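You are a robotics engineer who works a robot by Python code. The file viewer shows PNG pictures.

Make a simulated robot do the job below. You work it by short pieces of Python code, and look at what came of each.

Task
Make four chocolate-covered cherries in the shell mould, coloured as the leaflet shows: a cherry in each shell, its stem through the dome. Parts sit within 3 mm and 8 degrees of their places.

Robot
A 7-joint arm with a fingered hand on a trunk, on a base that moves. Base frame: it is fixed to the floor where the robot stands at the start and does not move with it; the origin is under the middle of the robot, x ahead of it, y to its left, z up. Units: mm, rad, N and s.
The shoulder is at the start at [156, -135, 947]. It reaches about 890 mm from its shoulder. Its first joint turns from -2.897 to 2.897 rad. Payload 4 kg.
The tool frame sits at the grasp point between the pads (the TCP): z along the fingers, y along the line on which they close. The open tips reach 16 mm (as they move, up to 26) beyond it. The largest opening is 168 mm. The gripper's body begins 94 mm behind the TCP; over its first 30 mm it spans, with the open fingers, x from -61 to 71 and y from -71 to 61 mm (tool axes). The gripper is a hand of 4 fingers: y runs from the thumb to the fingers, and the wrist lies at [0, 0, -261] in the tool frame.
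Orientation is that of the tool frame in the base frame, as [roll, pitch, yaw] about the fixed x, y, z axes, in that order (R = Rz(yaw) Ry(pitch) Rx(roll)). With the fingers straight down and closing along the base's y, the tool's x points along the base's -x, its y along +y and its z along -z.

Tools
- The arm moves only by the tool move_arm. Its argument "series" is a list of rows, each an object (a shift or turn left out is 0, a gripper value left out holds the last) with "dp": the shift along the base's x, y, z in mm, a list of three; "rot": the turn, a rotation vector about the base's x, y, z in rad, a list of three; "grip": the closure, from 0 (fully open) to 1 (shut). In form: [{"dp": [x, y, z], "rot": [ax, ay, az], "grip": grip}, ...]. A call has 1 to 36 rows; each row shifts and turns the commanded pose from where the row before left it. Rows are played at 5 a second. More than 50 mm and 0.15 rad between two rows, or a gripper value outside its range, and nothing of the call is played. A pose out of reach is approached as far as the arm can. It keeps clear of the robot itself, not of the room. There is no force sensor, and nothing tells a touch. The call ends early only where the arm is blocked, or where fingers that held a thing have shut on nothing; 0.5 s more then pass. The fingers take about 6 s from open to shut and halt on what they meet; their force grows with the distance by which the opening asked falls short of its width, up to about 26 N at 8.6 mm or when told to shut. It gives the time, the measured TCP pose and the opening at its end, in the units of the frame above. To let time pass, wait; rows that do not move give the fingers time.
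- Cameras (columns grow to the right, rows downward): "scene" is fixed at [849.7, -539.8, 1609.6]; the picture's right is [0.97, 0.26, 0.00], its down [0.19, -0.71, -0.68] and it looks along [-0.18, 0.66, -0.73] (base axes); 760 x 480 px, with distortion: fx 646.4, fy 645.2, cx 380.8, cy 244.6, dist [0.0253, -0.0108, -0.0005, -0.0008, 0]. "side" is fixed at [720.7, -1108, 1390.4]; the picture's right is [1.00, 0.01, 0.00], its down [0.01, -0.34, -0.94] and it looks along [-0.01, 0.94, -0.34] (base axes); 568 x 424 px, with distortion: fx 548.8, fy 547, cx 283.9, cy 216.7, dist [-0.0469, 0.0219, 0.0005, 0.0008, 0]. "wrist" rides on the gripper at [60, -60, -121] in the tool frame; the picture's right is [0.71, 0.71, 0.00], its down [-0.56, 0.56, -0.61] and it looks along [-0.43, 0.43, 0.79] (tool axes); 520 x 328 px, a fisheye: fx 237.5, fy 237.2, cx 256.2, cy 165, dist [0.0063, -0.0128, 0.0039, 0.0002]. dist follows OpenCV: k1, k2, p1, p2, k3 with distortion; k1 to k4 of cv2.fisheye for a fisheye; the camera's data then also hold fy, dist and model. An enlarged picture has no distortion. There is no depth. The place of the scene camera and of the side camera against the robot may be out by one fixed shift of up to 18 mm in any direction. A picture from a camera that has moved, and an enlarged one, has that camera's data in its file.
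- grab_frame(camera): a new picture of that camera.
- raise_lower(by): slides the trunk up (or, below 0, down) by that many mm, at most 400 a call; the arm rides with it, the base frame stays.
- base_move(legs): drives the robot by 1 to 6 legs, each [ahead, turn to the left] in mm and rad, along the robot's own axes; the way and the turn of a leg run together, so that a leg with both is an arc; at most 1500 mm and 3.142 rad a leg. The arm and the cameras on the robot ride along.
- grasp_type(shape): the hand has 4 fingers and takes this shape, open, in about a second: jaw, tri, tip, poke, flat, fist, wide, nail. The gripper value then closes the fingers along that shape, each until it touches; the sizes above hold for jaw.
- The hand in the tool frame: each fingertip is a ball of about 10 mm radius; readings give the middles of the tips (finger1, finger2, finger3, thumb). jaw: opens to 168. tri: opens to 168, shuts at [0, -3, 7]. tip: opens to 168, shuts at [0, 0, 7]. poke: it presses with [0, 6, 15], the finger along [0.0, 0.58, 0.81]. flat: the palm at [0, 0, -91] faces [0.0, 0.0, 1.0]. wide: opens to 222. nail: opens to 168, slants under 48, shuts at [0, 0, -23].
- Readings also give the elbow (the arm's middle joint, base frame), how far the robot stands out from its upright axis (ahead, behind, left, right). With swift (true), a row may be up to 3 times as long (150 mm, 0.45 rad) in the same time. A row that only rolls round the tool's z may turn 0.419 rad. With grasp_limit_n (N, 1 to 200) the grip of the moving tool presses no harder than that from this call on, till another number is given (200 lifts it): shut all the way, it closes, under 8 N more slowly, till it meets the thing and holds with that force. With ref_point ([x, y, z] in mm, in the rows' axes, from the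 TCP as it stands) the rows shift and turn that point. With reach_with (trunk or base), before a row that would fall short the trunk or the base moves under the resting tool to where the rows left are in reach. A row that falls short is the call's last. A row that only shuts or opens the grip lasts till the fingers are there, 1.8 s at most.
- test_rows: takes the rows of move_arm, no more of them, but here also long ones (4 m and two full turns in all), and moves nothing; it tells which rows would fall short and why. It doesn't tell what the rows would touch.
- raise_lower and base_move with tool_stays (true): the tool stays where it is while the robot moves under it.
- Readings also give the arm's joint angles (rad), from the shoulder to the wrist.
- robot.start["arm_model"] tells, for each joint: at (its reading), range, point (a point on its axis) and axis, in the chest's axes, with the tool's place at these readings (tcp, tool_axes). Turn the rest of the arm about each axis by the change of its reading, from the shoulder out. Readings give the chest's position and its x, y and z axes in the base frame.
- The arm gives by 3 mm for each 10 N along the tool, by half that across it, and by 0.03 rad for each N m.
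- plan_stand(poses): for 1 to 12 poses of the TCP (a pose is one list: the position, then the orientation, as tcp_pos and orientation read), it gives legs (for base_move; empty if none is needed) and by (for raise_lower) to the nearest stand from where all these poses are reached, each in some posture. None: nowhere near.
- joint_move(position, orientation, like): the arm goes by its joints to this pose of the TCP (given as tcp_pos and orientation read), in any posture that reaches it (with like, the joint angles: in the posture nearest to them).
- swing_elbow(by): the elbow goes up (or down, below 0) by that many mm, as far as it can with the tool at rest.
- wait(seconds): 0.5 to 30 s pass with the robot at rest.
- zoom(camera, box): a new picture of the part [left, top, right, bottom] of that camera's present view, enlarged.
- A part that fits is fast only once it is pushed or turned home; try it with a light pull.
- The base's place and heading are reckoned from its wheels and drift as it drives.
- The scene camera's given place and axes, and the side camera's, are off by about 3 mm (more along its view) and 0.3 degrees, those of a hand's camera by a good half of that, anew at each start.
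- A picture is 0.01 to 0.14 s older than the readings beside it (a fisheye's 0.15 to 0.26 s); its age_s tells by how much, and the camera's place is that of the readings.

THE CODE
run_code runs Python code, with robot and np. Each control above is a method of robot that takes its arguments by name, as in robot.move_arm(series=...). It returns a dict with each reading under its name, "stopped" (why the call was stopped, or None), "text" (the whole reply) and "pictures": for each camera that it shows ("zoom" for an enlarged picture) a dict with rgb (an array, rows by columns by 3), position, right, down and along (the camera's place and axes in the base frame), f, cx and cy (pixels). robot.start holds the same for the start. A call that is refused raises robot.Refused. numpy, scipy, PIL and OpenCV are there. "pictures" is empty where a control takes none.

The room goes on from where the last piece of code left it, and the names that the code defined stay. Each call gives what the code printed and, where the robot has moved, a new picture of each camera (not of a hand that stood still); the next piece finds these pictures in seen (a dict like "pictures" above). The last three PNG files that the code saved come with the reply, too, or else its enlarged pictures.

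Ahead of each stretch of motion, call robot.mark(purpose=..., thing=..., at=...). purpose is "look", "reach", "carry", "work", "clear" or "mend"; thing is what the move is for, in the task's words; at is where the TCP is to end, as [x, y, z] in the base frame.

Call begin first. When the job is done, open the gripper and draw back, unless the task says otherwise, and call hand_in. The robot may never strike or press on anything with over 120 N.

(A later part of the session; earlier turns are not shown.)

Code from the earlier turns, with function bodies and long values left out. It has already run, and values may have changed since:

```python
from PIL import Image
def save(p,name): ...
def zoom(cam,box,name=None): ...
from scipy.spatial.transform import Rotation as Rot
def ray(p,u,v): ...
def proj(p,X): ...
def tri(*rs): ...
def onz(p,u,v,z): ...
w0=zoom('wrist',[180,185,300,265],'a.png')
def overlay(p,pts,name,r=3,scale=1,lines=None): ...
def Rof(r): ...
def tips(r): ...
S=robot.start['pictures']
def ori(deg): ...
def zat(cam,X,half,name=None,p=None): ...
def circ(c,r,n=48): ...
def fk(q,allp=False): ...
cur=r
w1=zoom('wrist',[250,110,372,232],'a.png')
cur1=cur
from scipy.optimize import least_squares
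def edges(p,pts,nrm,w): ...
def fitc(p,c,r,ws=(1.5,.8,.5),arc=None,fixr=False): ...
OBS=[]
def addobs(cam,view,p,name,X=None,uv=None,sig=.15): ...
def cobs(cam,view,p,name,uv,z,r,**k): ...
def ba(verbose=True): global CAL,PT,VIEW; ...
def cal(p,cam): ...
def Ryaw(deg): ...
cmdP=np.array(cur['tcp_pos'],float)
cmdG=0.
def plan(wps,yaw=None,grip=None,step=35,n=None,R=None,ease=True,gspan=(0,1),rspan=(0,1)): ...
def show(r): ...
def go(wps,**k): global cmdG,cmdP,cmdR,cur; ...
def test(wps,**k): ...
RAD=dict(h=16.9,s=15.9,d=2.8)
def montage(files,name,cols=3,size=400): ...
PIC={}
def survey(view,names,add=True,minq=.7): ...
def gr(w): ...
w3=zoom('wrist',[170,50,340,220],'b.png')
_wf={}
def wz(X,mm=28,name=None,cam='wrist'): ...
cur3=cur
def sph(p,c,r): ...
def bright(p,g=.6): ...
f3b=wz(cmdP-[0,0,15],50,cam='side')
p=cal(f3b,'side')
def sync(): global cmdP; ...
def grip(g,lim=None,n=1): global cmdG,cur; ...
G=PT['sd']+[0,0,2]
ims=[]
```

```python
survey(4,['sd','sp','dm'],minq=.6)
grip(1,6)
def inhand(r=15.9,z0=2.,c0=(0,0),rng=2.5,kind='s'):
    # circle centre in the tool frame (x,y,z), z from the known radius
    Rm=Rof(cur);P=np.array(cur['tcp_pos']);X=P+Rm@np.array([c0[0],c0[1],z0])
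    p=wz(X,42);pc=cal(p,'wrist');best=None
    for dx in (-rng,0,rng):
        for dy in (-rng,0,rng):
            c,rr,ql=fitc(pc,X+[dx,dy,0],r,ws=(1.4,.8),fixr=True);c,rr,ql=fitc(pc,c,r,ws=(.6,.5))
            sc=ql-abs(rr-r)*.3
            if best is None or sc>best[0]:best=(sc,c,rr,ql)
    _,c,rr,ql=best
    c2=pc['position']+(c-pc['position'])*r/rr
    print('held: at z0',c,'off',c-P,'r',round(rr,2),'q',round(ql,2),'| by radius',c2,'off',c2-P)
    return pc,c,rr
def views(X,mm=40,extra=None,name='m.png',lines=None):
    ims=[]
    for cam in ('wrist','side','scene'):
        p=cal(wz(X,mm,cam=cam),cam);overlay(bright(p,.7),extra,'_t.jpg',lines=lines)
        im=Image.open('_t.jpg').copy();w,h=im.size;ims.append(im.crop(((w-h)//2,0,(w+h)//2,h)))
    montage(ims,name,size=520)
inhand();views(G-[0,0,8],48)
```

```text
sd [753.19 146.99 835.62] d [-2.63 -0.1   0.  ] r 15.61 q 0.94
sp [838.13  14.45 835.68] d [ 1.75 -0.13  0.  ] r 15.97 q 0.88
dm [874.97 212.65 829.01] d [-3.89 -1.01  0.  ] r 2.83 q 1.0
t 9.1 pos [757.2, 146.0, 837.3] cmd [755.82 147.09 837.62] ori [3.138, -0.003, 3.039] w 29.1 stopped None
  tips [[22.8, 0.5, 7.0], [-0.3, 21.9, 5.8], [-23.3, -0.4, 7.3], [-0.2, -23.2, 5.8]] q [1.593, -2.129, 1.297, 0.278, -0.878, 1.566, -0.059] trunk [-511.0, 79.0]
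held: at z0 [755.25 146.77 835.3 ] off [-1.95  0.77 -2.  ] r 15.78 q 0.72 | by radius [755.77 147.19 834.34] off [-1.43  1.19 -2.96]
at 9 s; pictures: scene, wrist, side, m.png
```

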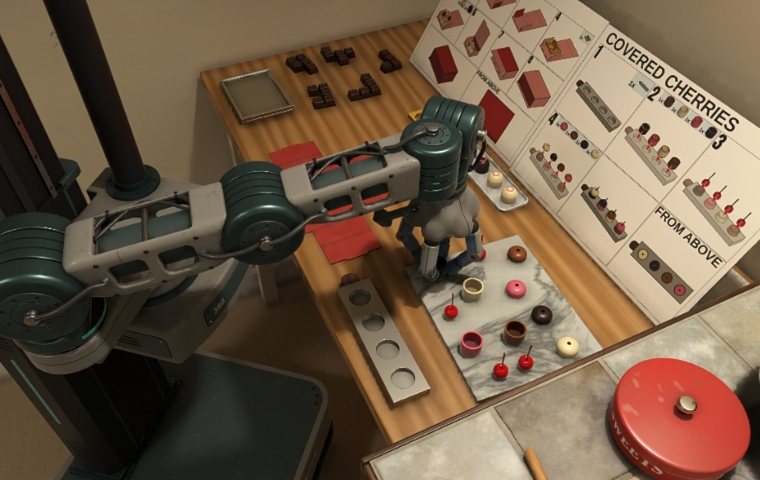

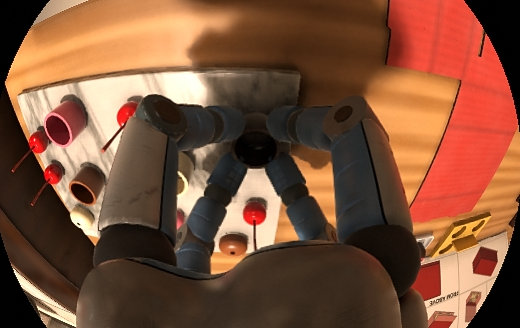

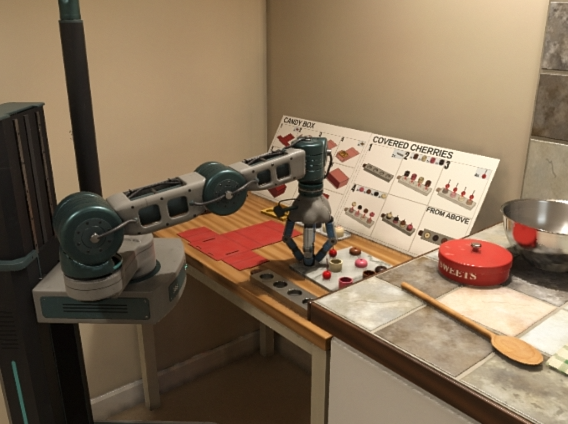

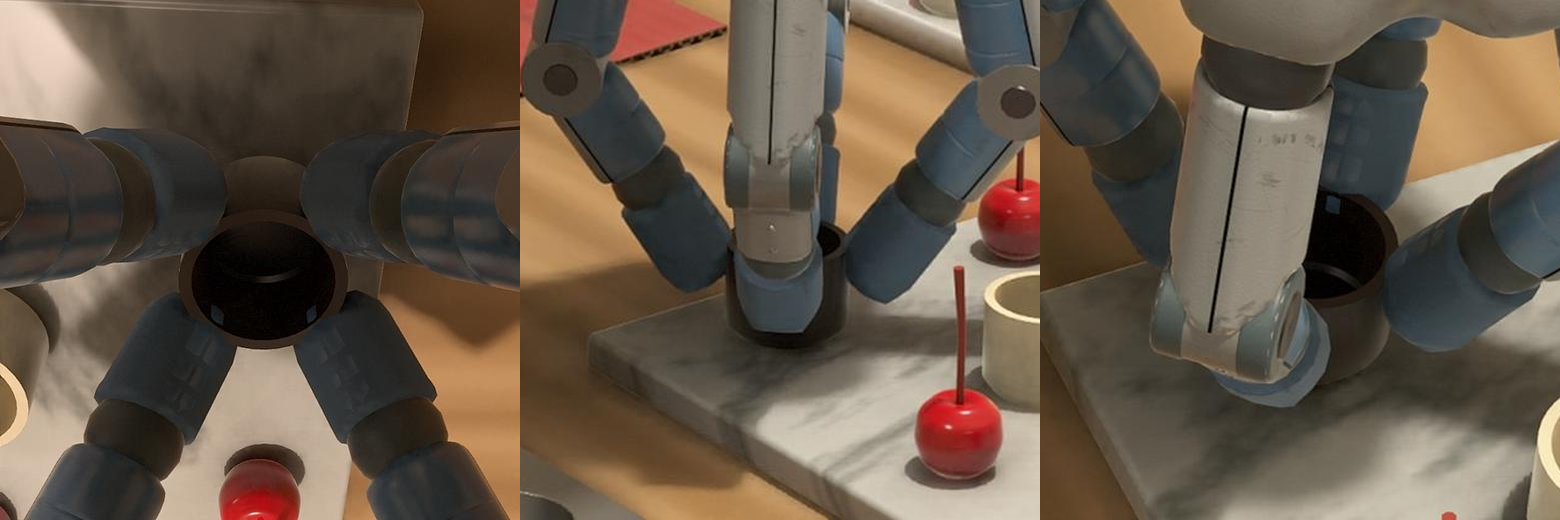

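```python
import inspect
VS=np.array([.7,.7,.7,2.,2.,2.])
def ba(verbose=True):
    names=sorted({o['name'] for o in OBS});views=sorted({o['view'] for o in OBS if o['cam']=='wrist'})
    X0={}
    for n in names:
        rs=[(o['o'],o['d']) for o in OBS if o['name']==n]
        X0[n]=tri(*rs)[0] if len(rs)>1 else rs[0][0]+rs[0][1]*(825-rs[0][0][2])/rs[0][1][2]
    ni={n:i for i,n in enumerate(names)};vi={v:i for i,v in enumerate(views)}
    N=3*len(names)
    x0=np.concatenate([np.ravel([X0[n] for n in names]),np.zeros(21+6*len(views))])
    O=np.array([o['o'] for o in OBS]);D=np.array([o['d'] for o in OBS]);RC=np.array([o['Rc'] for o in OBS]);SG=np.array([o['sig'] for o in OBS])
    I=np.array([ni[o['name']] for o in OBS]);CM=np.array([o['cam'] for o in OBS]);VI=np.array([vi.get(o['view'],0) for o in OBS])
    def f(x):
        X=x[:N].reshape(-1,3);c=x[N:];sh=c[:3];sc=c[3:9];sd=c[9:15];wr=c[15:21];V=c[21:].reshape(-1,6)
        res=[sh/12,sc[:3]/4,sc[3:]/5.2,sd[:3]/4,sd[3:]/5.2,wr[:3]/1.,wr[3:]/3.]
        for v in views: res.append(V[vi[v]]/(np.array([4,4,1,2,2,6]) if v==0 else VS))
        oo=O+RC@wr[:3]+V[VI,:3];w=(RC@wr[3:]+V[VI,3:])*1e-3
        for nm,k in (('scene',sc),('side',sd)):
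            m=CM==nm;oo[m]=O[m]+sh+k[:3];w[m]=k[3:]*1e-3
        res.append((np.cross(X[I]-oo,D+np.cross(w,D))/SG[:,None]).ravel())
        for grp in (['h1','h2','h3','h4'],['sd','sw','sp','sm'],['dd','dw','dp','dm'],['t1','t2','t3','t4']):
            z=np.array([X[ni[g],2] for g in grp if g in ni])
            if len(z):res.append((z-z.mean())/.1)
        return np.concatenate(res)
    s=least_squares(f,x0,loss='soft_l1',f_scale=2)
    C=np.linalg.inv(s.jac.T@s.jac);sg=np.sqrt(np.diag(C))
    global PT,CAL,VIEW
    PT={n:s.x[3*i:3*i+3] for n,i in ni.items()};c=s.x[N:]
    CAL=dict(scene=(c[:3]+c[3:6],c[6:9]*1e-3),side=(c[:3]+c[9:12],c[12:15]*1e-3),wrist=(c[15:18],c[18:21]*1e-3))
    VIEW={v:c[21+6*i:27+6*i] for v,i in vi.items()}
    if verbose:
        for n,i in ni.items():print(n,PT[n],sg[3*i:3*i+3])
        for k,v in CAL.items():print(k,v[0],v[1]*1e3)
        for k,v in VIEW.items():print(k,v)
    print('cost',s.cost)
ba()
H=PT['h1']
robot.mark(purpose='carry',thing='dark shell',at=(H+[0,0,17.5]).tolist())
P0=cmdP.copy()
go([P0+[0,0,18],P0+[-14,-13,30],H+[16,15,46],H+[0,0,35]],step=18)
pc,c,rr=inhand();views(H+[0,0,15],48,lines=[circ(H,16.9),circ(c,rr)])
```

```text
dd [929.22  99.6  828.42] [1.28 1.33 1.33]
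dm [878.07 214.07 828.45] [1.28 1.47 1.33]
dp [885.24 139.99 828.4 ] [1.25 1.34 1.33]
dw [970.7   51.32 828.36] [1.33 1.33 1.33]
h1 [655.06  58.94 819.82] [1.15 1.23 1.26]
h2 [687.8   18.51 819.81] [1.14 1.19 1.26]
h3 [720.54 -21.9  819.81] [1.15 1.15 1.26]
h4 [753.26 -62.37 819.82] [1.16 1.14 1.26]
sd [755.05 147.71 835.18] [1.17 1.28 1.27]
sm [893.44  51.15 835.24] [1.24 1.25 1.27]
sp [835.89  15.18 835.27] [1.18 1.19 1.26]
sw [820.47 114.97 835.31] [1.19 1.26 1.27]
scene [-1.46  8.07 -3.66] [-2.02 -1.41  5.24]
side [-1.84  5.15 -0.33] [-0.07 -0.55  5.73]
wrist [-0.04 -0.01 -0.03] [-2.19 -0.41  3.36]
0 [ 2.19 -0.66  0.69 -0.53 -1.67  1.53]
1 [-0.05 -0.02  0.16  0.62 -1.16  0.98]
2 [-0.24  0.61 -0.14 -0.3   0.63  0.62]
3 [-0.36  0.4  -0.17 -2.77  0.71  0.27]
4 [ 0.63 -1.25 -0.16 13.67  1.09 -5.07]
cost 39.16080095557458
t 10.9 pos [689.5, 86.6, 865.8] cmd [655.06  58.94 854.82] ori [3.139, -0.005, 3.039] w 29.1 stopped None
  tips [[22.8, 0.5, 7.0], [-0.3, 21.9, 5.8], [-23.3, -0.4, 7.3], [-0.2, -23.2, 5.8]] q [2.004, -2.367, 1.192, 0.382, -1.45, 1.567, 0.342] trunk [-511.0, 79.0]
held: at z0 [690.55  86.34 863.8 ] off [ 1.05 -0.26 -2.  ] r 15.96 q 0.74 | by radius [690.3   86.13 864.27] off [ 0.8  -0.47 -1.53]
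at 11 s; pictures: scene, wrist, side, m.png
```

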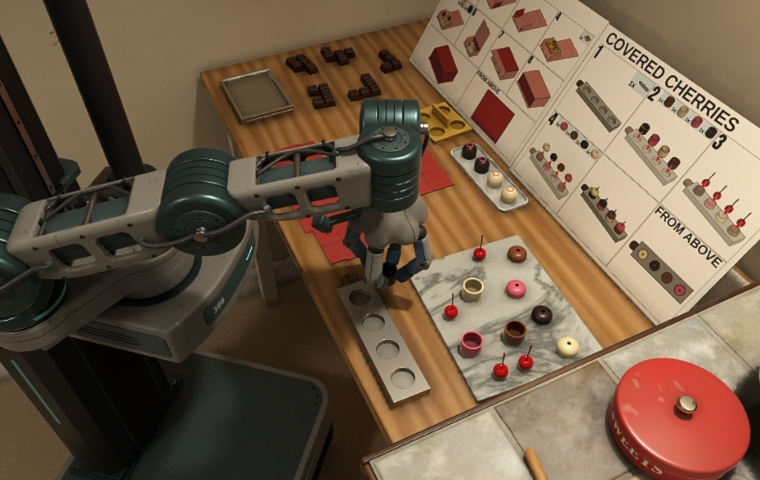

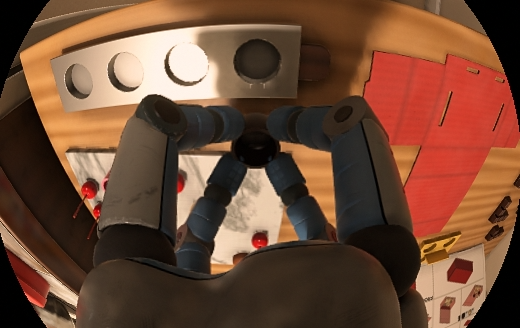

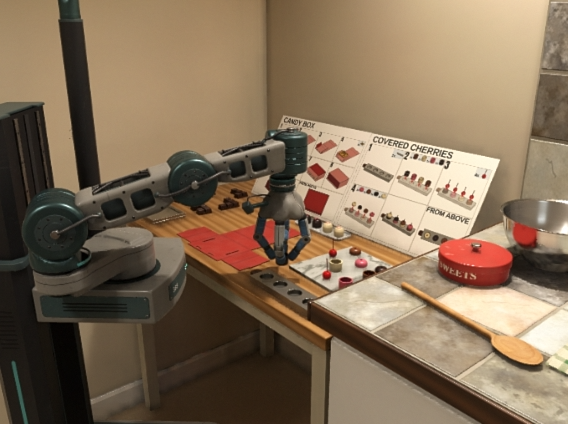

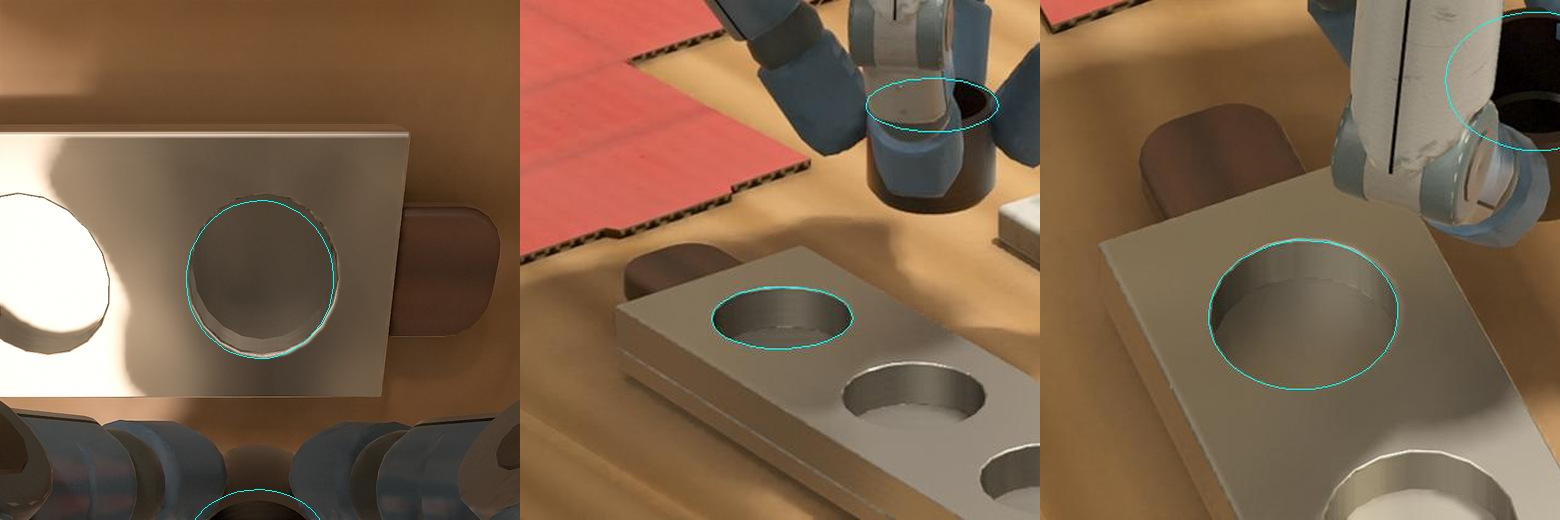

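```python
print(cur['text'])
def camtool(p,r):
    Rm=Rof(r);Rc=np.array([p['right'],p['down'],p['along']]).T
    return Rm.T@(p['position']-np.array(r['tcp_pos'])),Rot.from_matrix(Rm.T@Rc).as_rotvec()*1e3
print(camtool(w0,robot.start));print(camtool(w1,cur1));print(camtool(w3,cur3));print(camtool(_wf['p'],cur))
r4=dict(tcp_pos=[757.3,146.0,837.3],orientation=[3.138,-0.003,3.039])
for n in ['sd','sp','dm']:print(camtool(PIC[4,n],r4))
sync();test([H+[0,0,35]],step=15)
```

```text
t: 10.9
tcp_pos: [689.5, 86.6, 865.8]
orientation: [3.139, -0.005, 3.039]
width: 29.1
shape: jaw
fingertips: [[22.8, 0.5, 7.0], [-0.3, 21.9, 5.8], [-23.3, -0.4, 7.3], [-0.2, -23.2, 5.8]]
joint angles: [2.004, -2.367, 1.192, 0.382, -1.45, 1.567, 0.342]
elbow: [509.5, -62.0, 1092.1]
out of reach, approached as far as the arm can: row 7 (row 7: joint 2, 5 at its end (1 is at the shoulder); short by 21.0 mm and 0.0 rad)
joints allow a turn about the tool's z of: [2.618, -3.316]
trunk travel left (down, up): [-511.0, 79.0]
robot x, y, heading: [279.1, 2.6, -0.005]
stands out: [482.0, 255.0, 267.0, 267.0]
chest position: [280.9, 0.0, 1029.6]
chest axes: [[1.0, -0.0049, 0.0002], [0.0049, 1.0, -0.0001], [-0.0002, 0.0001, 1.0]]
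(array([  60.36,  -60.39, -122.28]), array([-627.13, -258.21,  754.72]))
(array([  61.17,  -59.84, -121.7 ]), array([-627.44, -258.48,  755.11]))
(array([  59.18,  -60.06, -121.58]), array([-626.53, -259.32,  754.95]))
(array([  59.8 ,  -60.46, -123.36]), array([-627.04, -259.61,  756.93]))
(array([  62.32,  -58.82, -121.53]), array([-627.97, -260.01,  758.17]))
(array([  62.32,  -58.82, -121.53]), array([-627.97, -260.01,  758.17]))
(array([  62.32,  -58.82, -121.53]), array([-627.97, -260.01,  758.17]))
would fall short: row 1, 2, 3, 4 (row 1: joint 2, 5 at its end (1 is at the shoulder); short by 7.0 mm and 0.0 rad; another posture of the arm reaches the last pose; with reach_with the robot looks for a place from which the rows are in reach)
fingertips at the last pose, as now bent (base frame): [[634.0, 61.0, 849.0], [659.0, 81.0, 849.0], [680.0, 57.0, 848.0], [654.0, 36.0, 849.0]]
at 11 s; pictures: scene, wrist, side
```

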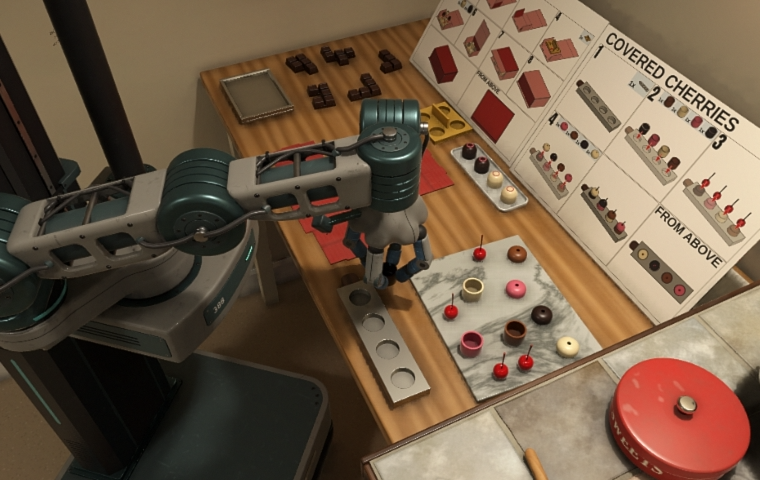

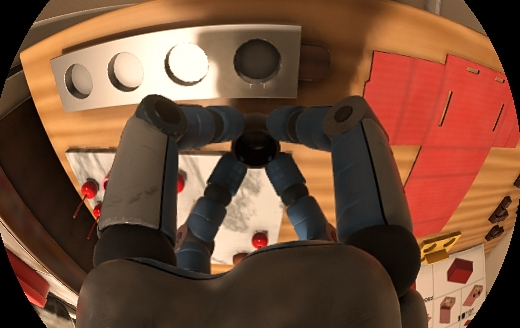

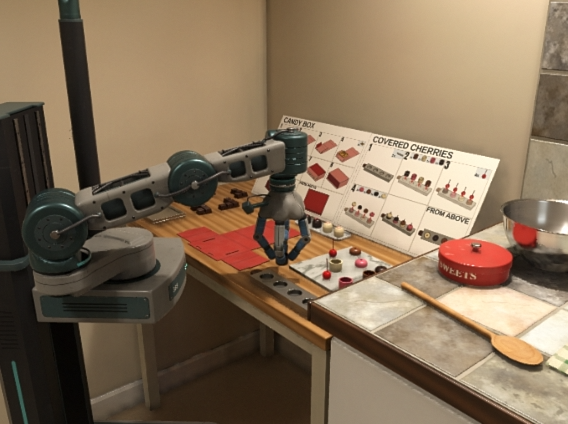

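```python
survey(5,['h1','h2','h3','h4'],minq=.6)
robot.mark(purpose='carry',thing='dark shell',at=(H+[0,0,17.5]).tolist())
cur=robot.base_move(legs=[[-55,0]],tool_stays=True);print(cur['text'])
sync()
test([H+[0,0,35],H+[0,0,16],H+[0,0,60],[971,51,890],[971,51,826],[971,51,890],H+[0,0,80],H+[0,0,20]],n=36,ease=False)
```

```text
h1 [653.91  58.93 819.82] d [-1.15 -0.01  0.  ] r 17.16 q 0.62
h2 [686.59  17.86 819.81] d [-1.22 -0.65  0.  ] r 16.96 q 0.7
h3 [719.06 -22.59 819.81] d [-1.48 -0.68  0.  ] r 17.0 q 0.88
h4 [751.54 -62.99 819.82] d [-1.72 -0.61  0.  ] r 16.95 q 0.99
t: 12.6
tcp_pos: [691.0, 86.6, 864.9]
orientation: [3.14, -0.008, 3.037]
width: 29.1
shape: jaw
fingertips: [[22.8, 0.5, 7.0], [-0.3, 21.9, 5.8], [-23.3, -0.4, 7.3], [-0.2, -23.2, 5.8]]
joint angles: [1.691, -2.082, 1.189, 0.391, -1.278, 1.566, 0.197]
elbow: [505.7, -67.0, 1091.9]
trunk travel left (down, up): [-513.0, 77.0]
robot x, y, heading: [228.6, -2.6, -0.006]
stands out: [537.0, 255.0, 267.0, 267.0]
chest position: [226.9, -0.7, 1027.8]
chest axes: [[1.0, -0.0051, -0.0002], [0.0051, 1.0, 0.0], [0.0002, 0.0, 1.0]]
every row is in reach
fingertips at the last pose, as now bent (base frame): [[632.0, 61.0, 834.0], [657.0, 81.0, 835.0], [677.0, 57.0, 834.0], [652.0, 36.0, 835.0]]
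at 13 s; pictures: scene, wrist, side, m.png
```

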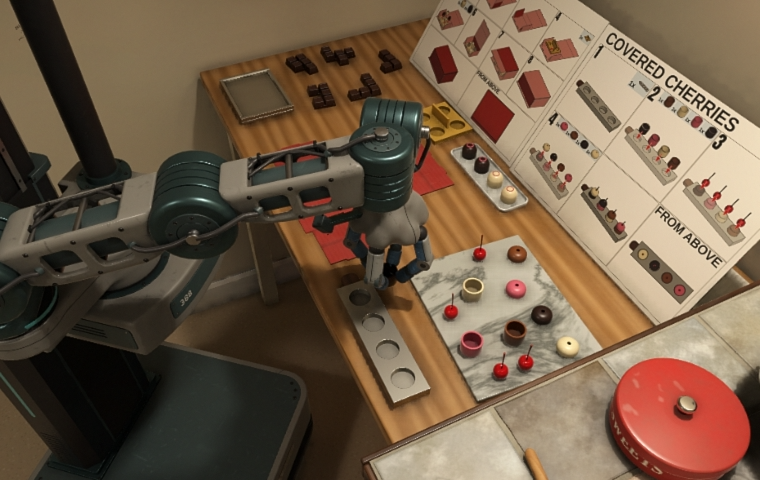

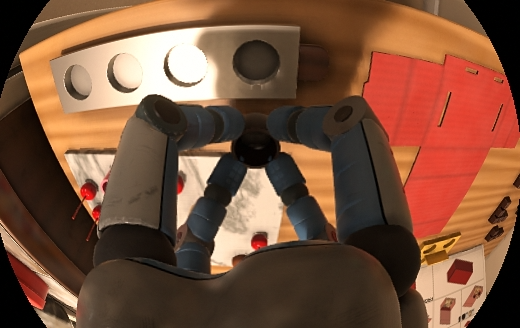

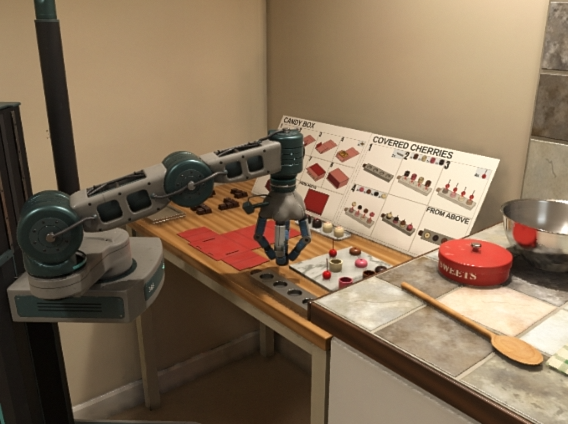

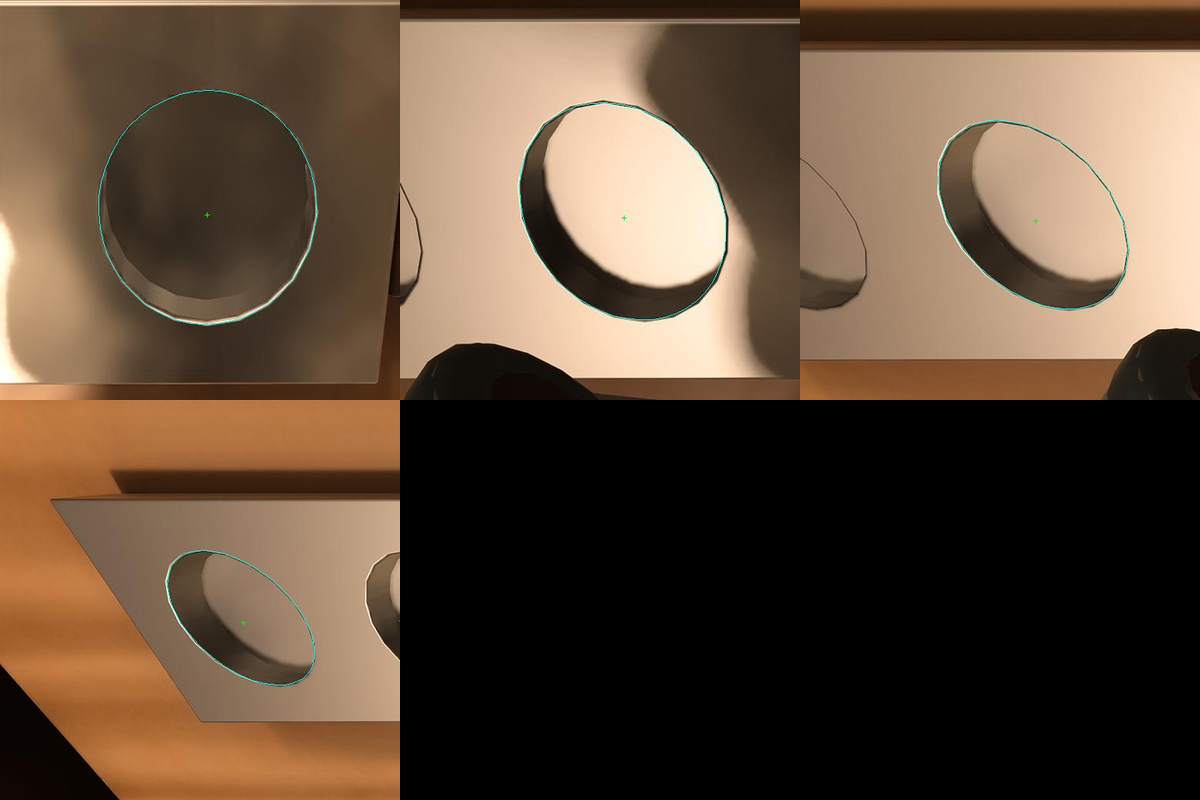

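```python
survey(6,['h1','h2','h3','h4'],minq=.55)
ims=[]
for n in ['sd','sp','dm']:
    o=[o for o in OBS if o['cam']=='wrist' and o['view']==4 and o['name']==n][0];p=PIC[4,n]
    c=o['o']+o['d']*(PT[n][2]-o['o'][2])/o['d'][2];print(n,c,{k:v for k,v in p.items() if k not in('rgb','_g')})
    overlay(bright(p),[c],'_t.jpg',lines=[circ(c,RAD[n[0]])]);ims.append(Image.open('_t.jpg').copy())
montage(ims,'a.png',size=500)
```

```text
h1 [656.32  58.93 819.82] d [ 1.26 -0.    0.  ] r 17.02 q 0.61
h2 [689.11  18.32 819.81] d [ 1.31 -0.19  0.  ] r 16.97 q 0.69
h3 [721.55 -22.18 819.81] d [ 1.01 -0.28  0.  ] r 17.01 q 0.89
h4 [754.11 -62.62 819.82] d [ 0.85 -0.25  0.  ] r 16.98 q 1.0
sd [752.89 147.15 835.18] {'position': array([689.6,  93.4, 958.8]), 'right': array([-0.63,  0.78,  0.01]), 'down': array([0.61, 0.49, 0.62]), 'along': array([ 0.48,  0.39, -0.79]), 'f': 1357.9, 'cx': 267.3, 'cy': 350.1, 'age_s': 0.191}
sp [838.38  14.67 835.27] {'position': array([689.6,  93.4, 958.8]), 'right': array([-0.63,  0.78,  0.01]), 'down': array([0.61, 0.49, 0.62]), 'along': array([ 0.48,  0.39, -0.79]), 'f': 722.3, 'cx': 1138.2, 'cy': 418.7, 'age_s': 0.191}
dm [874.07 212.87 828.45] {'position': array([689.6,  93.4, 958.8]), 'right': array([-0.63,  0.78,  0.01]), 'down': array([0.61, 0.49, 0.62]), 'along': array([ 0.48,  0.39, -0.79]), 'f': 1571.1, 'cx': 443.4, 'cy': -378.4, 'age_s': 0.191}
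at 13 s; pictures: m.png, a.png
```

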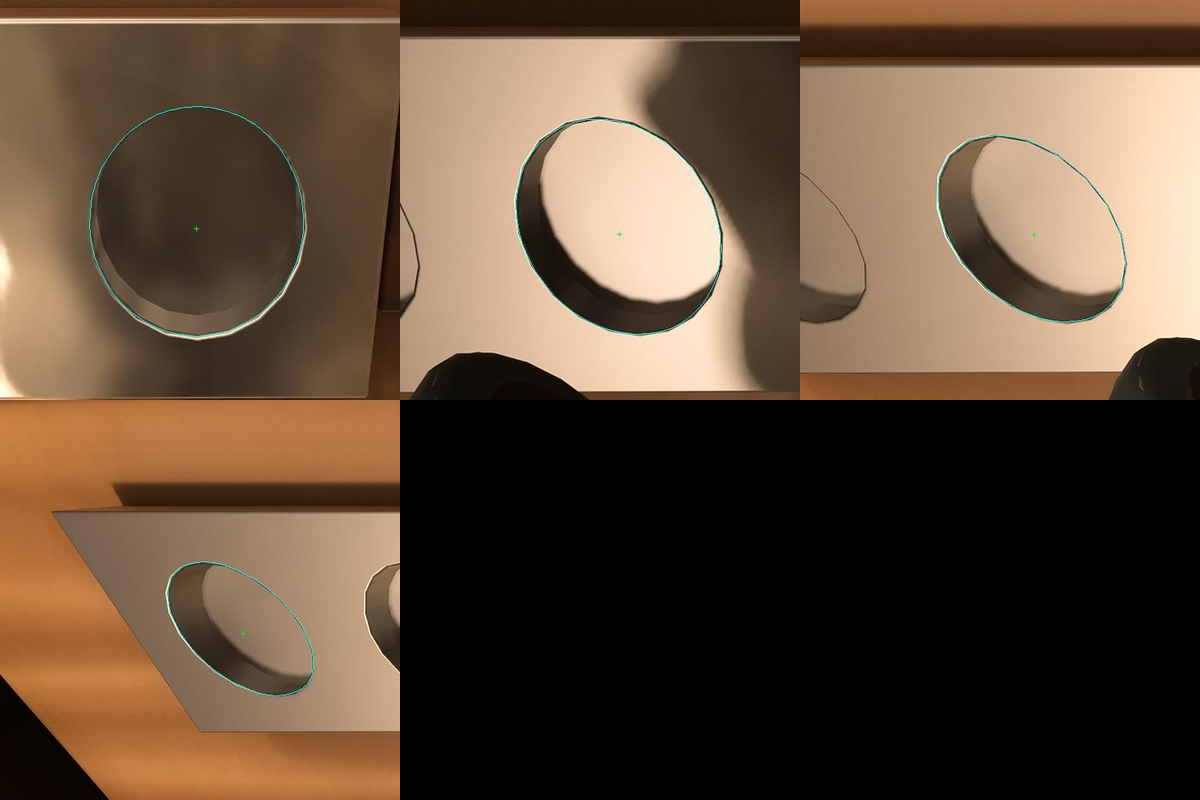

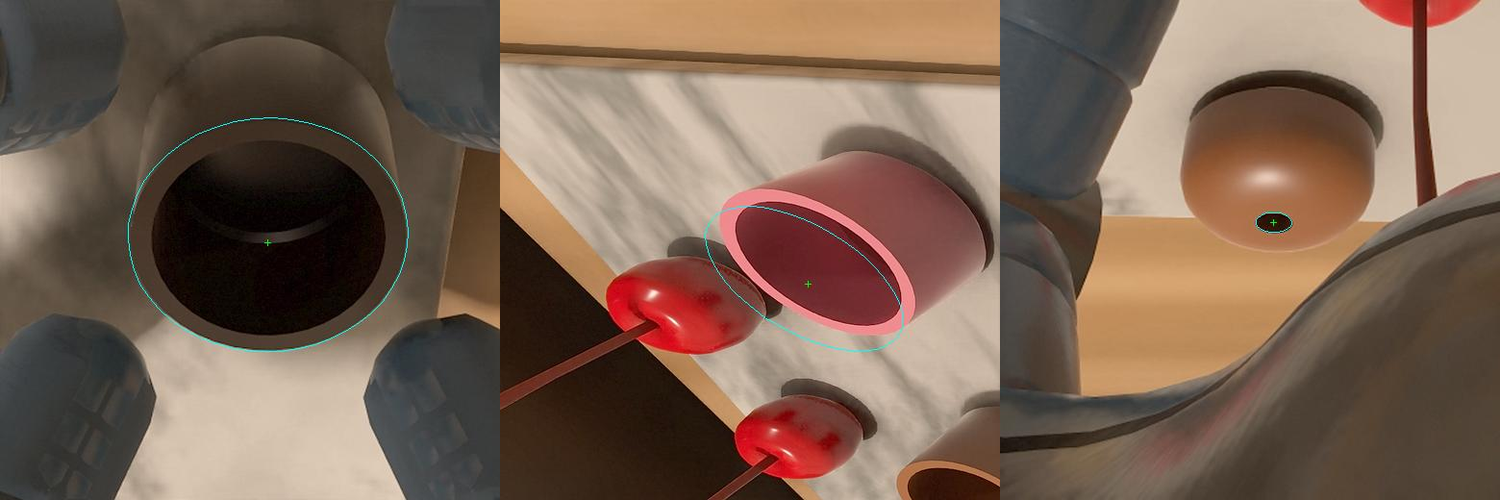

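```python
OBS[:]=[o for o in OBS if not(o['cam']=='wrist' and o['view']==4 and o['name']=='sp')]
VS=np.array([1,1,1,1.3,1.3,1.3]);RAD['h']=17.0
def strength(p,c,r,arc=None):
    t=np.linspace(0,2*np.pi,120,endpoint=False) if arc is None else np.radians(np.concatenate([np.arange(a,b,2.) for a,b in arc]))
    e=np.stack([np.cos(t),np.sin(t),0*t],1);q=proj(p,c+r*e);n=proj(p,c+(r+.1)*e)-q;n/=np.linalg.norm(n,axis=1)[:,None]
    E,g,ok=edges(p,q,n,1.5);return float(np.mean(np.sqrt(g)))
def bestfit(pc,X,r,rng=2.,arc=None):
    best=None
    for dx in (-rng,0,rng):
        for dy in (-rng,0,rng):
            try:
                c,rr,ql=fitc(pc,np.array(X)+[dx,dy,0],r,ws=(1.3,.8),fixr=True,arc=arc);c,rr,ql=fitc(pc,c,r,ws=(.6,.5),arc=arc)
            except Exception as e: continue
            sc=strength(pc,c,rr,arc)*(1-abs(rr-r)*.2)
            if best is None or sc>best[0]:best=(sc,c,rr,ql)
    return best[1:]
def survey(view,names,add=True,minq=.5,out='m.png'):
    ims=[]
    for n in names:
        p=wz(PT[n]);PIC[view,n]=p;pc=cal(p,'wrist')
        c,rr,ql=bestfit(pc,PT[n],RAD[n[0]])
        good=ql>=minq and abs(rr-RAD[n[0]])<.5
        print(n,c,'d',c-PT[n],'r',round(rr,2),'q',round(ql,2),'' if good else 'REJ')
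        if add and good:addobs('wrist',view,p,n,uv=proj(pc,c)[0])
        overlay(bright(pc,.7),[c],'_t.jpg',lines=[circ(c,rr)]);ims.append(Image.open('_t.jpg').copy())
    if out:montage(ims,out,cols=4,size=300)
    return ims
def calv(p,view):
    q=cal(p,'wrist');v=VIEW[view];Rv=Rot.from_rotvec(v[3:]*1e-3).as_matrix()
    q.update(position=q['position']+v[:3],right=Rv@q['right'],down=Rv@q['down'],along=Rv@q['along']);return q
ba()
for (v,n),p in PIC.items():
    if n[0]=='s' and v in VIEW:
        c,rr,ql=bestfit(calv(p,v),PT[n],15.9,rng=.5);print(v,n,c-PT[n],round(rr,3))
def held(view,r=15.9,z0=2.,rng=2.):
    X=np.array(cur['tcp_pos'])-[0,0,z0]
    pc=calv(wz(X,30),view);c,rr,ql=bestfit(pc,X,r,rng)
    c2=pc['position']+(c-pc['position'])*r/rr
    Rc=np.array([pc['right'],pc['down'],pc['along']]).T;Rt=Rc@Rot.from_rotvec([-.6272,-.2591,.7560]).as_matrix().T
    T=pc['position']-Rt@np.array([60.3,-60.1,-121.8])
    print('held at z',c,'r',round(rr,2),'q',round(ql,2),'by radius',c2,'| tcp by cam',T,'read',cur['tcp_pos'])
    overlay(bright(pc),[c],'_h.jpg',lines=[circ(c,rr)])
    return c,c2,T
held(6)
```

```text
dd [929.05  99.04 828.06] [1.36 1.3  1.36]
dm [878.05 213.75 828.06] [1.35 1.41 1.36]
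dp [885.14 139.48 828.04] [1.31 1.3  1.35]
dw [970.49  50.74 828.01] [1.42 1.31 1.36]
h1 [655.03  58.73 819.53] [1.16 1.16 1.28]
h2 [687.73  18.08 819.58] [1.16 1.13 1.28]
h3 [720.38 -22.34 819.57] [1.16 1.12 1.27]
h4 [753.06 -62.8  819.56] [1.18 1.13 1.27]
sd [755.06 147.16 834.94] [1.21 1.24 1.29]
sm [893.24  50.6  834.96] [1.31 1.23 1.3 ]
sp [835.67  14.66 834.97] [1.23 1.17 1.29]
sw [820.36 114.46 835.02] [1.24 1.23 1.3 ]
scene [-2.32  7.13 -5.06] [-0.98 -1.52  4.19]
side [-2.84  5.41 -1.54] [ 0.37 -0.22  4.77]
wrist [-0.04  0.   -0.02] [-1.39 -0.79  1.75]
0 [ 2.13 -0.76  0.72  0.58 -0.74 -0.02]
1 [-0.15 -0.01  0.24  0.94 -0.47 -0.31]
2 [-0.44  0.5  -0.41  0.24  0.72 -0.98]
3 [-0.49 -0.22 -0.51 -0.91  0.76 -0.45]
4 [ 1.23 -0.5   0.84  0.09 -0.51  0.18]
5 [ 1.11  0.25 -0.52 -0.24 -0.5   1.03]
6 [-1.28 -0.01 -0.27 -0.05  0.29  0.2 ]
cost 15.900503735607703
2 sd [-0.06  0.02  0.  ] 15.816
2 sw [-0.06 -0.06  0.  ] 15.831
2 sp [-0.1  -0.12  0.  ] 15.827
2 sm [ 0.07 -0.03  0.  ] 15.813
3 sd [-0.   -0.09  0.  ] 15.764
3 sw [-0.05 -0.01  0.  ] 15.799
3 sp [-0.1   0.03  0.  ] 15.795
4 sd [-0.02  0.05  0.  ] 15.778
4 sp [-0.6   0.18  0.  ] 15.781
held at z [690.96  86.79 862.9 ] r 15.94 q 0.73 by radius [690.78  86.64 863.25] | tcp by cam [690.68  86.63 866.7 ] read [691.0, 86.6, 864.9]
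at 13 s; pictures: 097_zoom.png
```

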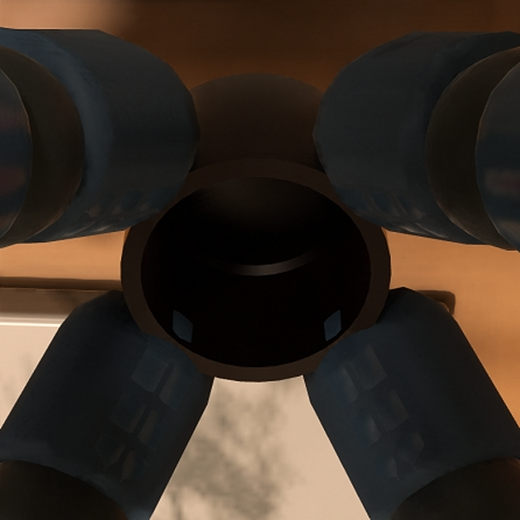

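```python
RAD['s']=15.79
c,c2,T=held(6,15.79)
H=PT['h1'];d=H+[0,0,30]-c2
go([cmdP+d*[.8,.8,.4],cmdP+d],step=12)
vn=7
def check(names,r=15.79,z0=2.5,target=None,mm=45):
    global vn
    vn+=1;ims=survey(vn,names,out=None);ba(False);print('view',VIEW[vn])
    c,c2,T=held(vn,r,z0);montage(ims+['_h.jpg'],'a.png',cols=5,size=300)
    if target is not None:print('target-held',PT[target]-c2)
    views(c2-[0,0,14],mm,lines=[circ(c2,r)])
    return c,c2,T
c,c2,T=check(['h3','h4'],target='h1')
```

```text
held at z [690.97  86.78 862.9 ] r 15.95 q 0.69 by radius [690.32  86.25 864.13] | tcp by cam [690.68  86.63 866.7 ] read [691.0, 86.6, 864.9]
t 14.1 pos [655.9, 58.6, 851.1] cmd [655.7   59.08 850.3 ] ori [3.14, -0.007, 3.039] w 29.1 stopped None
  tips [[22.8, 0.5, 7.0], [-0.3, 21.9, 5.8], [-23.3, -0.4, 7.3], [-0.2, -23.2, 5.8]] q [2.066, -2.351, 1.248, 0.33, -1.33, 1.567, 0.141] trunk [-513.0, 77.0]
h3 [720.02 -23.12 819.57] d [-0.35 -0.78  0.  ] r 17.02 q 0.62 
h4 [752.75 -63.61 819.56] d [-0.31 -0.81  0.  ] r 17.05 q 0.97 
cost 16.1751531899115
view [ 0.28  0.58 -0.02  0.17 -0.05  0.15]
held at z [656.06  59.07 848.6 ] r 15.9 q 0.7 by radius [655.62  58.71 849.44] | tcp by cam [656.07  59.13 851.82] read [655.9, 58.6, 851.1]
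target-held [ -0.69  -0.09 -29.91]
at 14 s; pictures: scene, wrist, side, a.png, m.png
```

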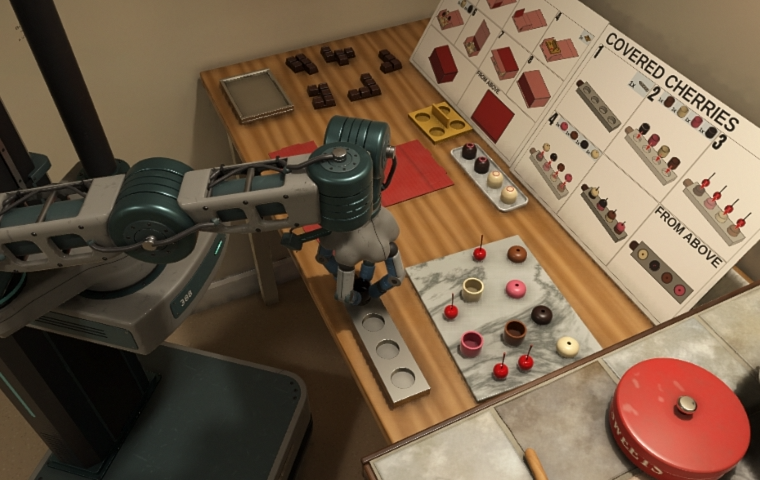

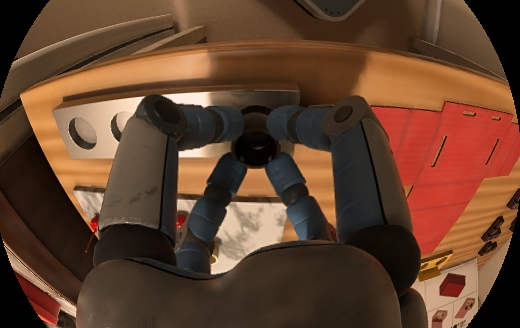

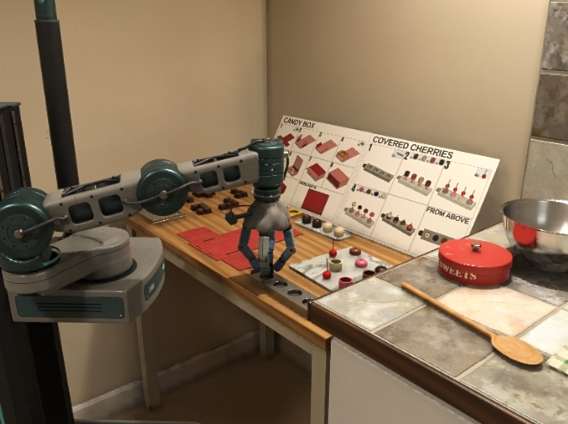

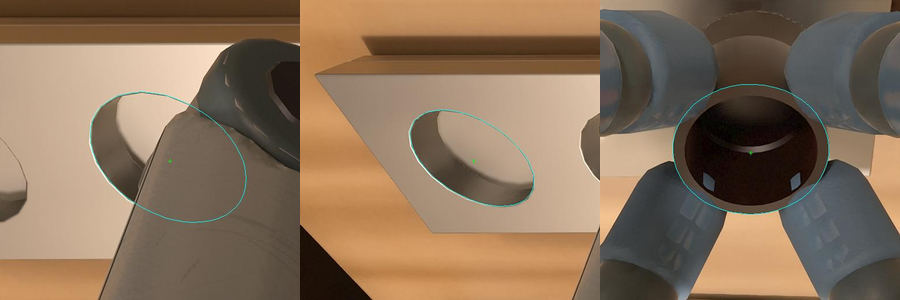

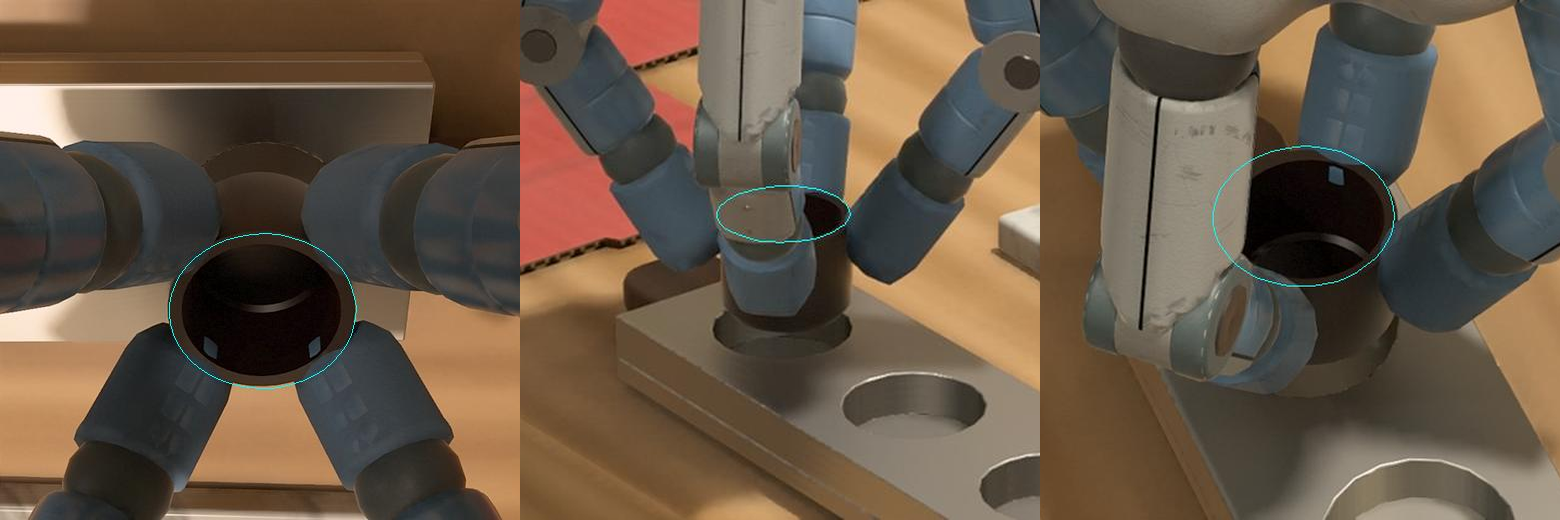

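```python
def ok(wps,**k):
    t=robot.test_rows(series=plan(wps,**k)[0])['text']
    if not t.startswith('every row'):print(t);raise RuntimeError('reach')
def gook(wps,**k): ok(wps,**k);return go(wps,**k)
P0=cmdP.copy()
gook([P0+[-.8,-.1,-3],P0+[-.8,-.1,-13.8]],step=4)
c,c2,T=check(['h4'],target='h1')
```

```text
t 15.2 pos [656.8, 60.2, 837.1] cmd [654.9   58.98 836.5 ] ori [3.14, -0.008, 3.037] w 29.1 stopped None
  tips [[22.2, 0.7, 6.1], [-0.3, 21.9, 5.8], [-22.4, -0.3, 7.8], [0.5, -24.1, 5.3]] q [2.084, -2.363, 1.3, 0.278, -1.344, 1.567, 0.152] trunk [-513.0, 77.0]
h4 [752.19 -62.17 819.56] d [-0.79  0.72  0.  ] r 16.97 q 1.0 
cost 16.374023905519902
view [ 0.16 -0.37  0.37 -0.13 -0.14 -0.08]
held at z [656.03  58.91 834.6 ] r 16.03 q 0.68 by radius [655.03  58.09 836.53] | tcp by cam [655.45  58.83 838.75] read [656.8, 60.2, 837.1]
target-held [ -0.12   0.61 -17.13]
at 15 s; pictures: scene, wrist, side, a.png, m.png
```

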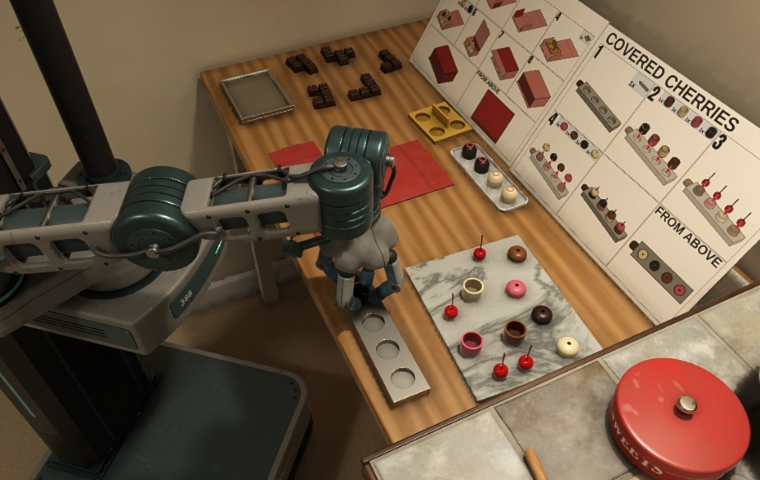

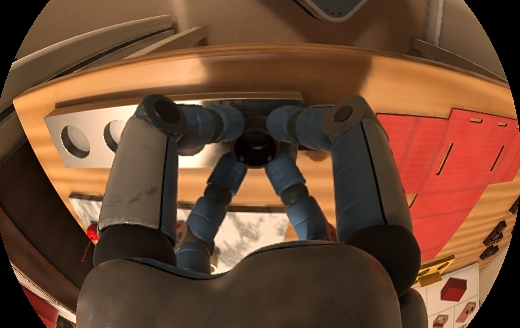

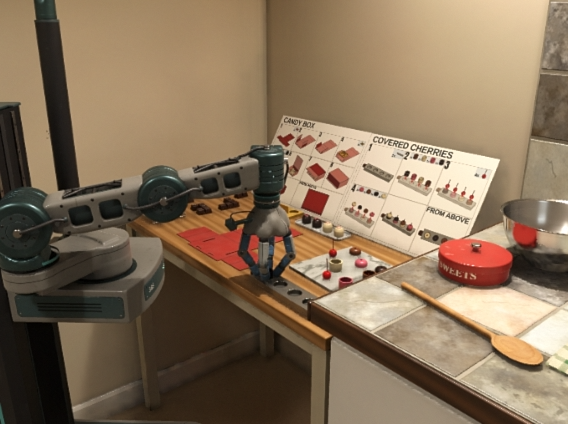

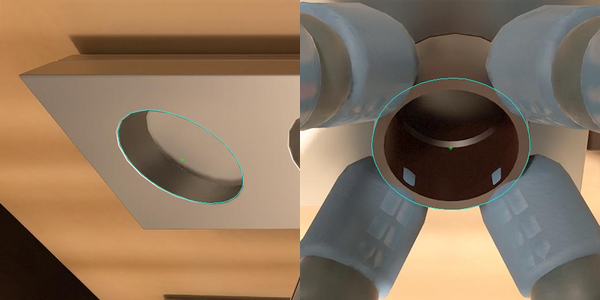

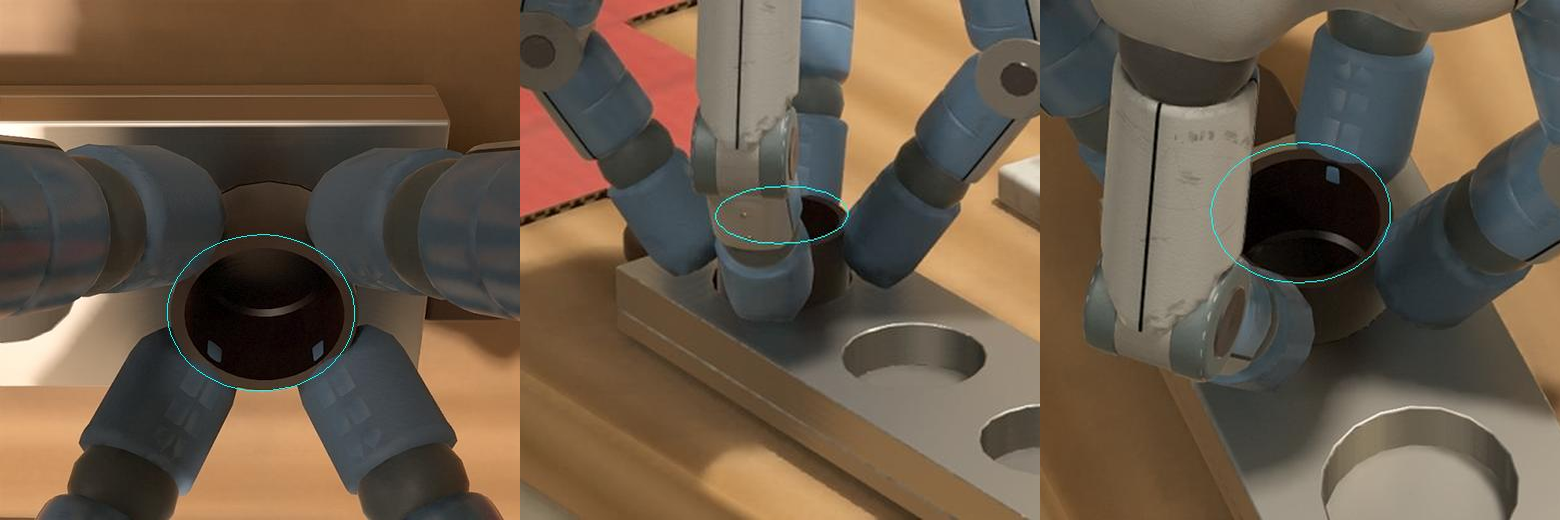

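```python
from scipy.interpolate import CubicSpline
def arch(P1,zt,up=12,down=12,N=24):
    # straight up, round over at height zt, straight down
    A=cmdP.copy();B=np.array(P1,float);d=B-A;d[2]=0;L=np.linalg.norm(d);e=d/L
    r1=max(0,min(zt-A[2]-up,L/2,30));r2=max(0,min(zt-B[2]-down,L/2,30));Z=np.array([0,0,1.])
    pts=[]
    for t in np.linspace(0,np.pi/2,6):pts.append(np.array([A[0],A[1],zt-r1])+e*r1*(1-np.cos(t))+Z*r1*np.sin(t))
    for t in np.linspace(np.pi/2,0,6):pts.append(np.array([B[0],B[1],zt-r2])-e*r2*(1-np.cos(t))+Z*r2*np.sin(t))
    return pts+[B]
robot.mark(purpose='clear',thing='dark shell',at=(cmdP+[0,0,25]).tolist())
grip(gr(46))
G=PT['sp']+[0,0,1.5]
robot.mark(purpose='reach',thing='pink shell',at=G.tolist())
gook(arch(G,892,up=25,down=35),yaw=-1,step=20)
vn+=1;survey(vn,['sp','dd'],out='a.png');ba(False);print(VIEW[vn])
def tcpcam(view):
    pc=calv(_wf['p'],view);Rc=np.array([pc['right'],pc['down'],pc['along']]).T;Rt=Rc@Rot.from_rotvec([-.6272,-.2591,.7560]).as_matrix().T
    return pc['position']-Rt@np.array([60.3,-60.1,-121.8])
print('tcp',tcpcam(vn),'sp',PT['sp'])
views(G-[0,0,8],48);q=wz(PT['h1']+[0,0,8],40,'b.png',cam='side')
```

```text
t 16.2 pos [656.8, 60.1, 837.4] cmd [654.9   58.98 836.5 ] ori [3.14, -0.007, 3.037] w 47.1 stopped None
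  tips [[33.3, 0.1, 7.0], [0.1, 32.3, 7.0], [-32.9, 0.1, 6.6], [-0.4, -33.6, 6.2]] q [2.084, -2.363, 1.3, 0.278, -1.344, 1.567, 0.152] trunk [-513.0, 77.0]
t 19.4 pos [834.8, 14.3, 838.3] cmd [835.6   14.65 836.35] ori [-3.138, -0.011, 3.121] w 45.0 stopped None
  tips [[33.3, 0.1, 7.0], [0.4, 33.1, 7.1], [-32.9, 0.1, 6.6], [0.0, -33.0, 6.3]] q [1.183, -1.4, 1.293, 0.288, -1.005, 1.573, -0.335] trunk [-513.0, 77.0]
sp [833.39  13.85 834.85] d [-2.21 -0.79  0.  ] r 15.62 q 0.94 
dd [925.98  97.57 827.93] d [-3.03 -1.49  0.  ] r 2.81 q 1.0 
cost 17.87002758666108
[ 1.31  0.2   0.89  0.17 -0.38 -0.18]
tcp [835.58  14.59 838.67] sp [835.23  14.43 834.72]
at 19 s; pictures: scene, wrist, side, a.png, m.png, b.png
```

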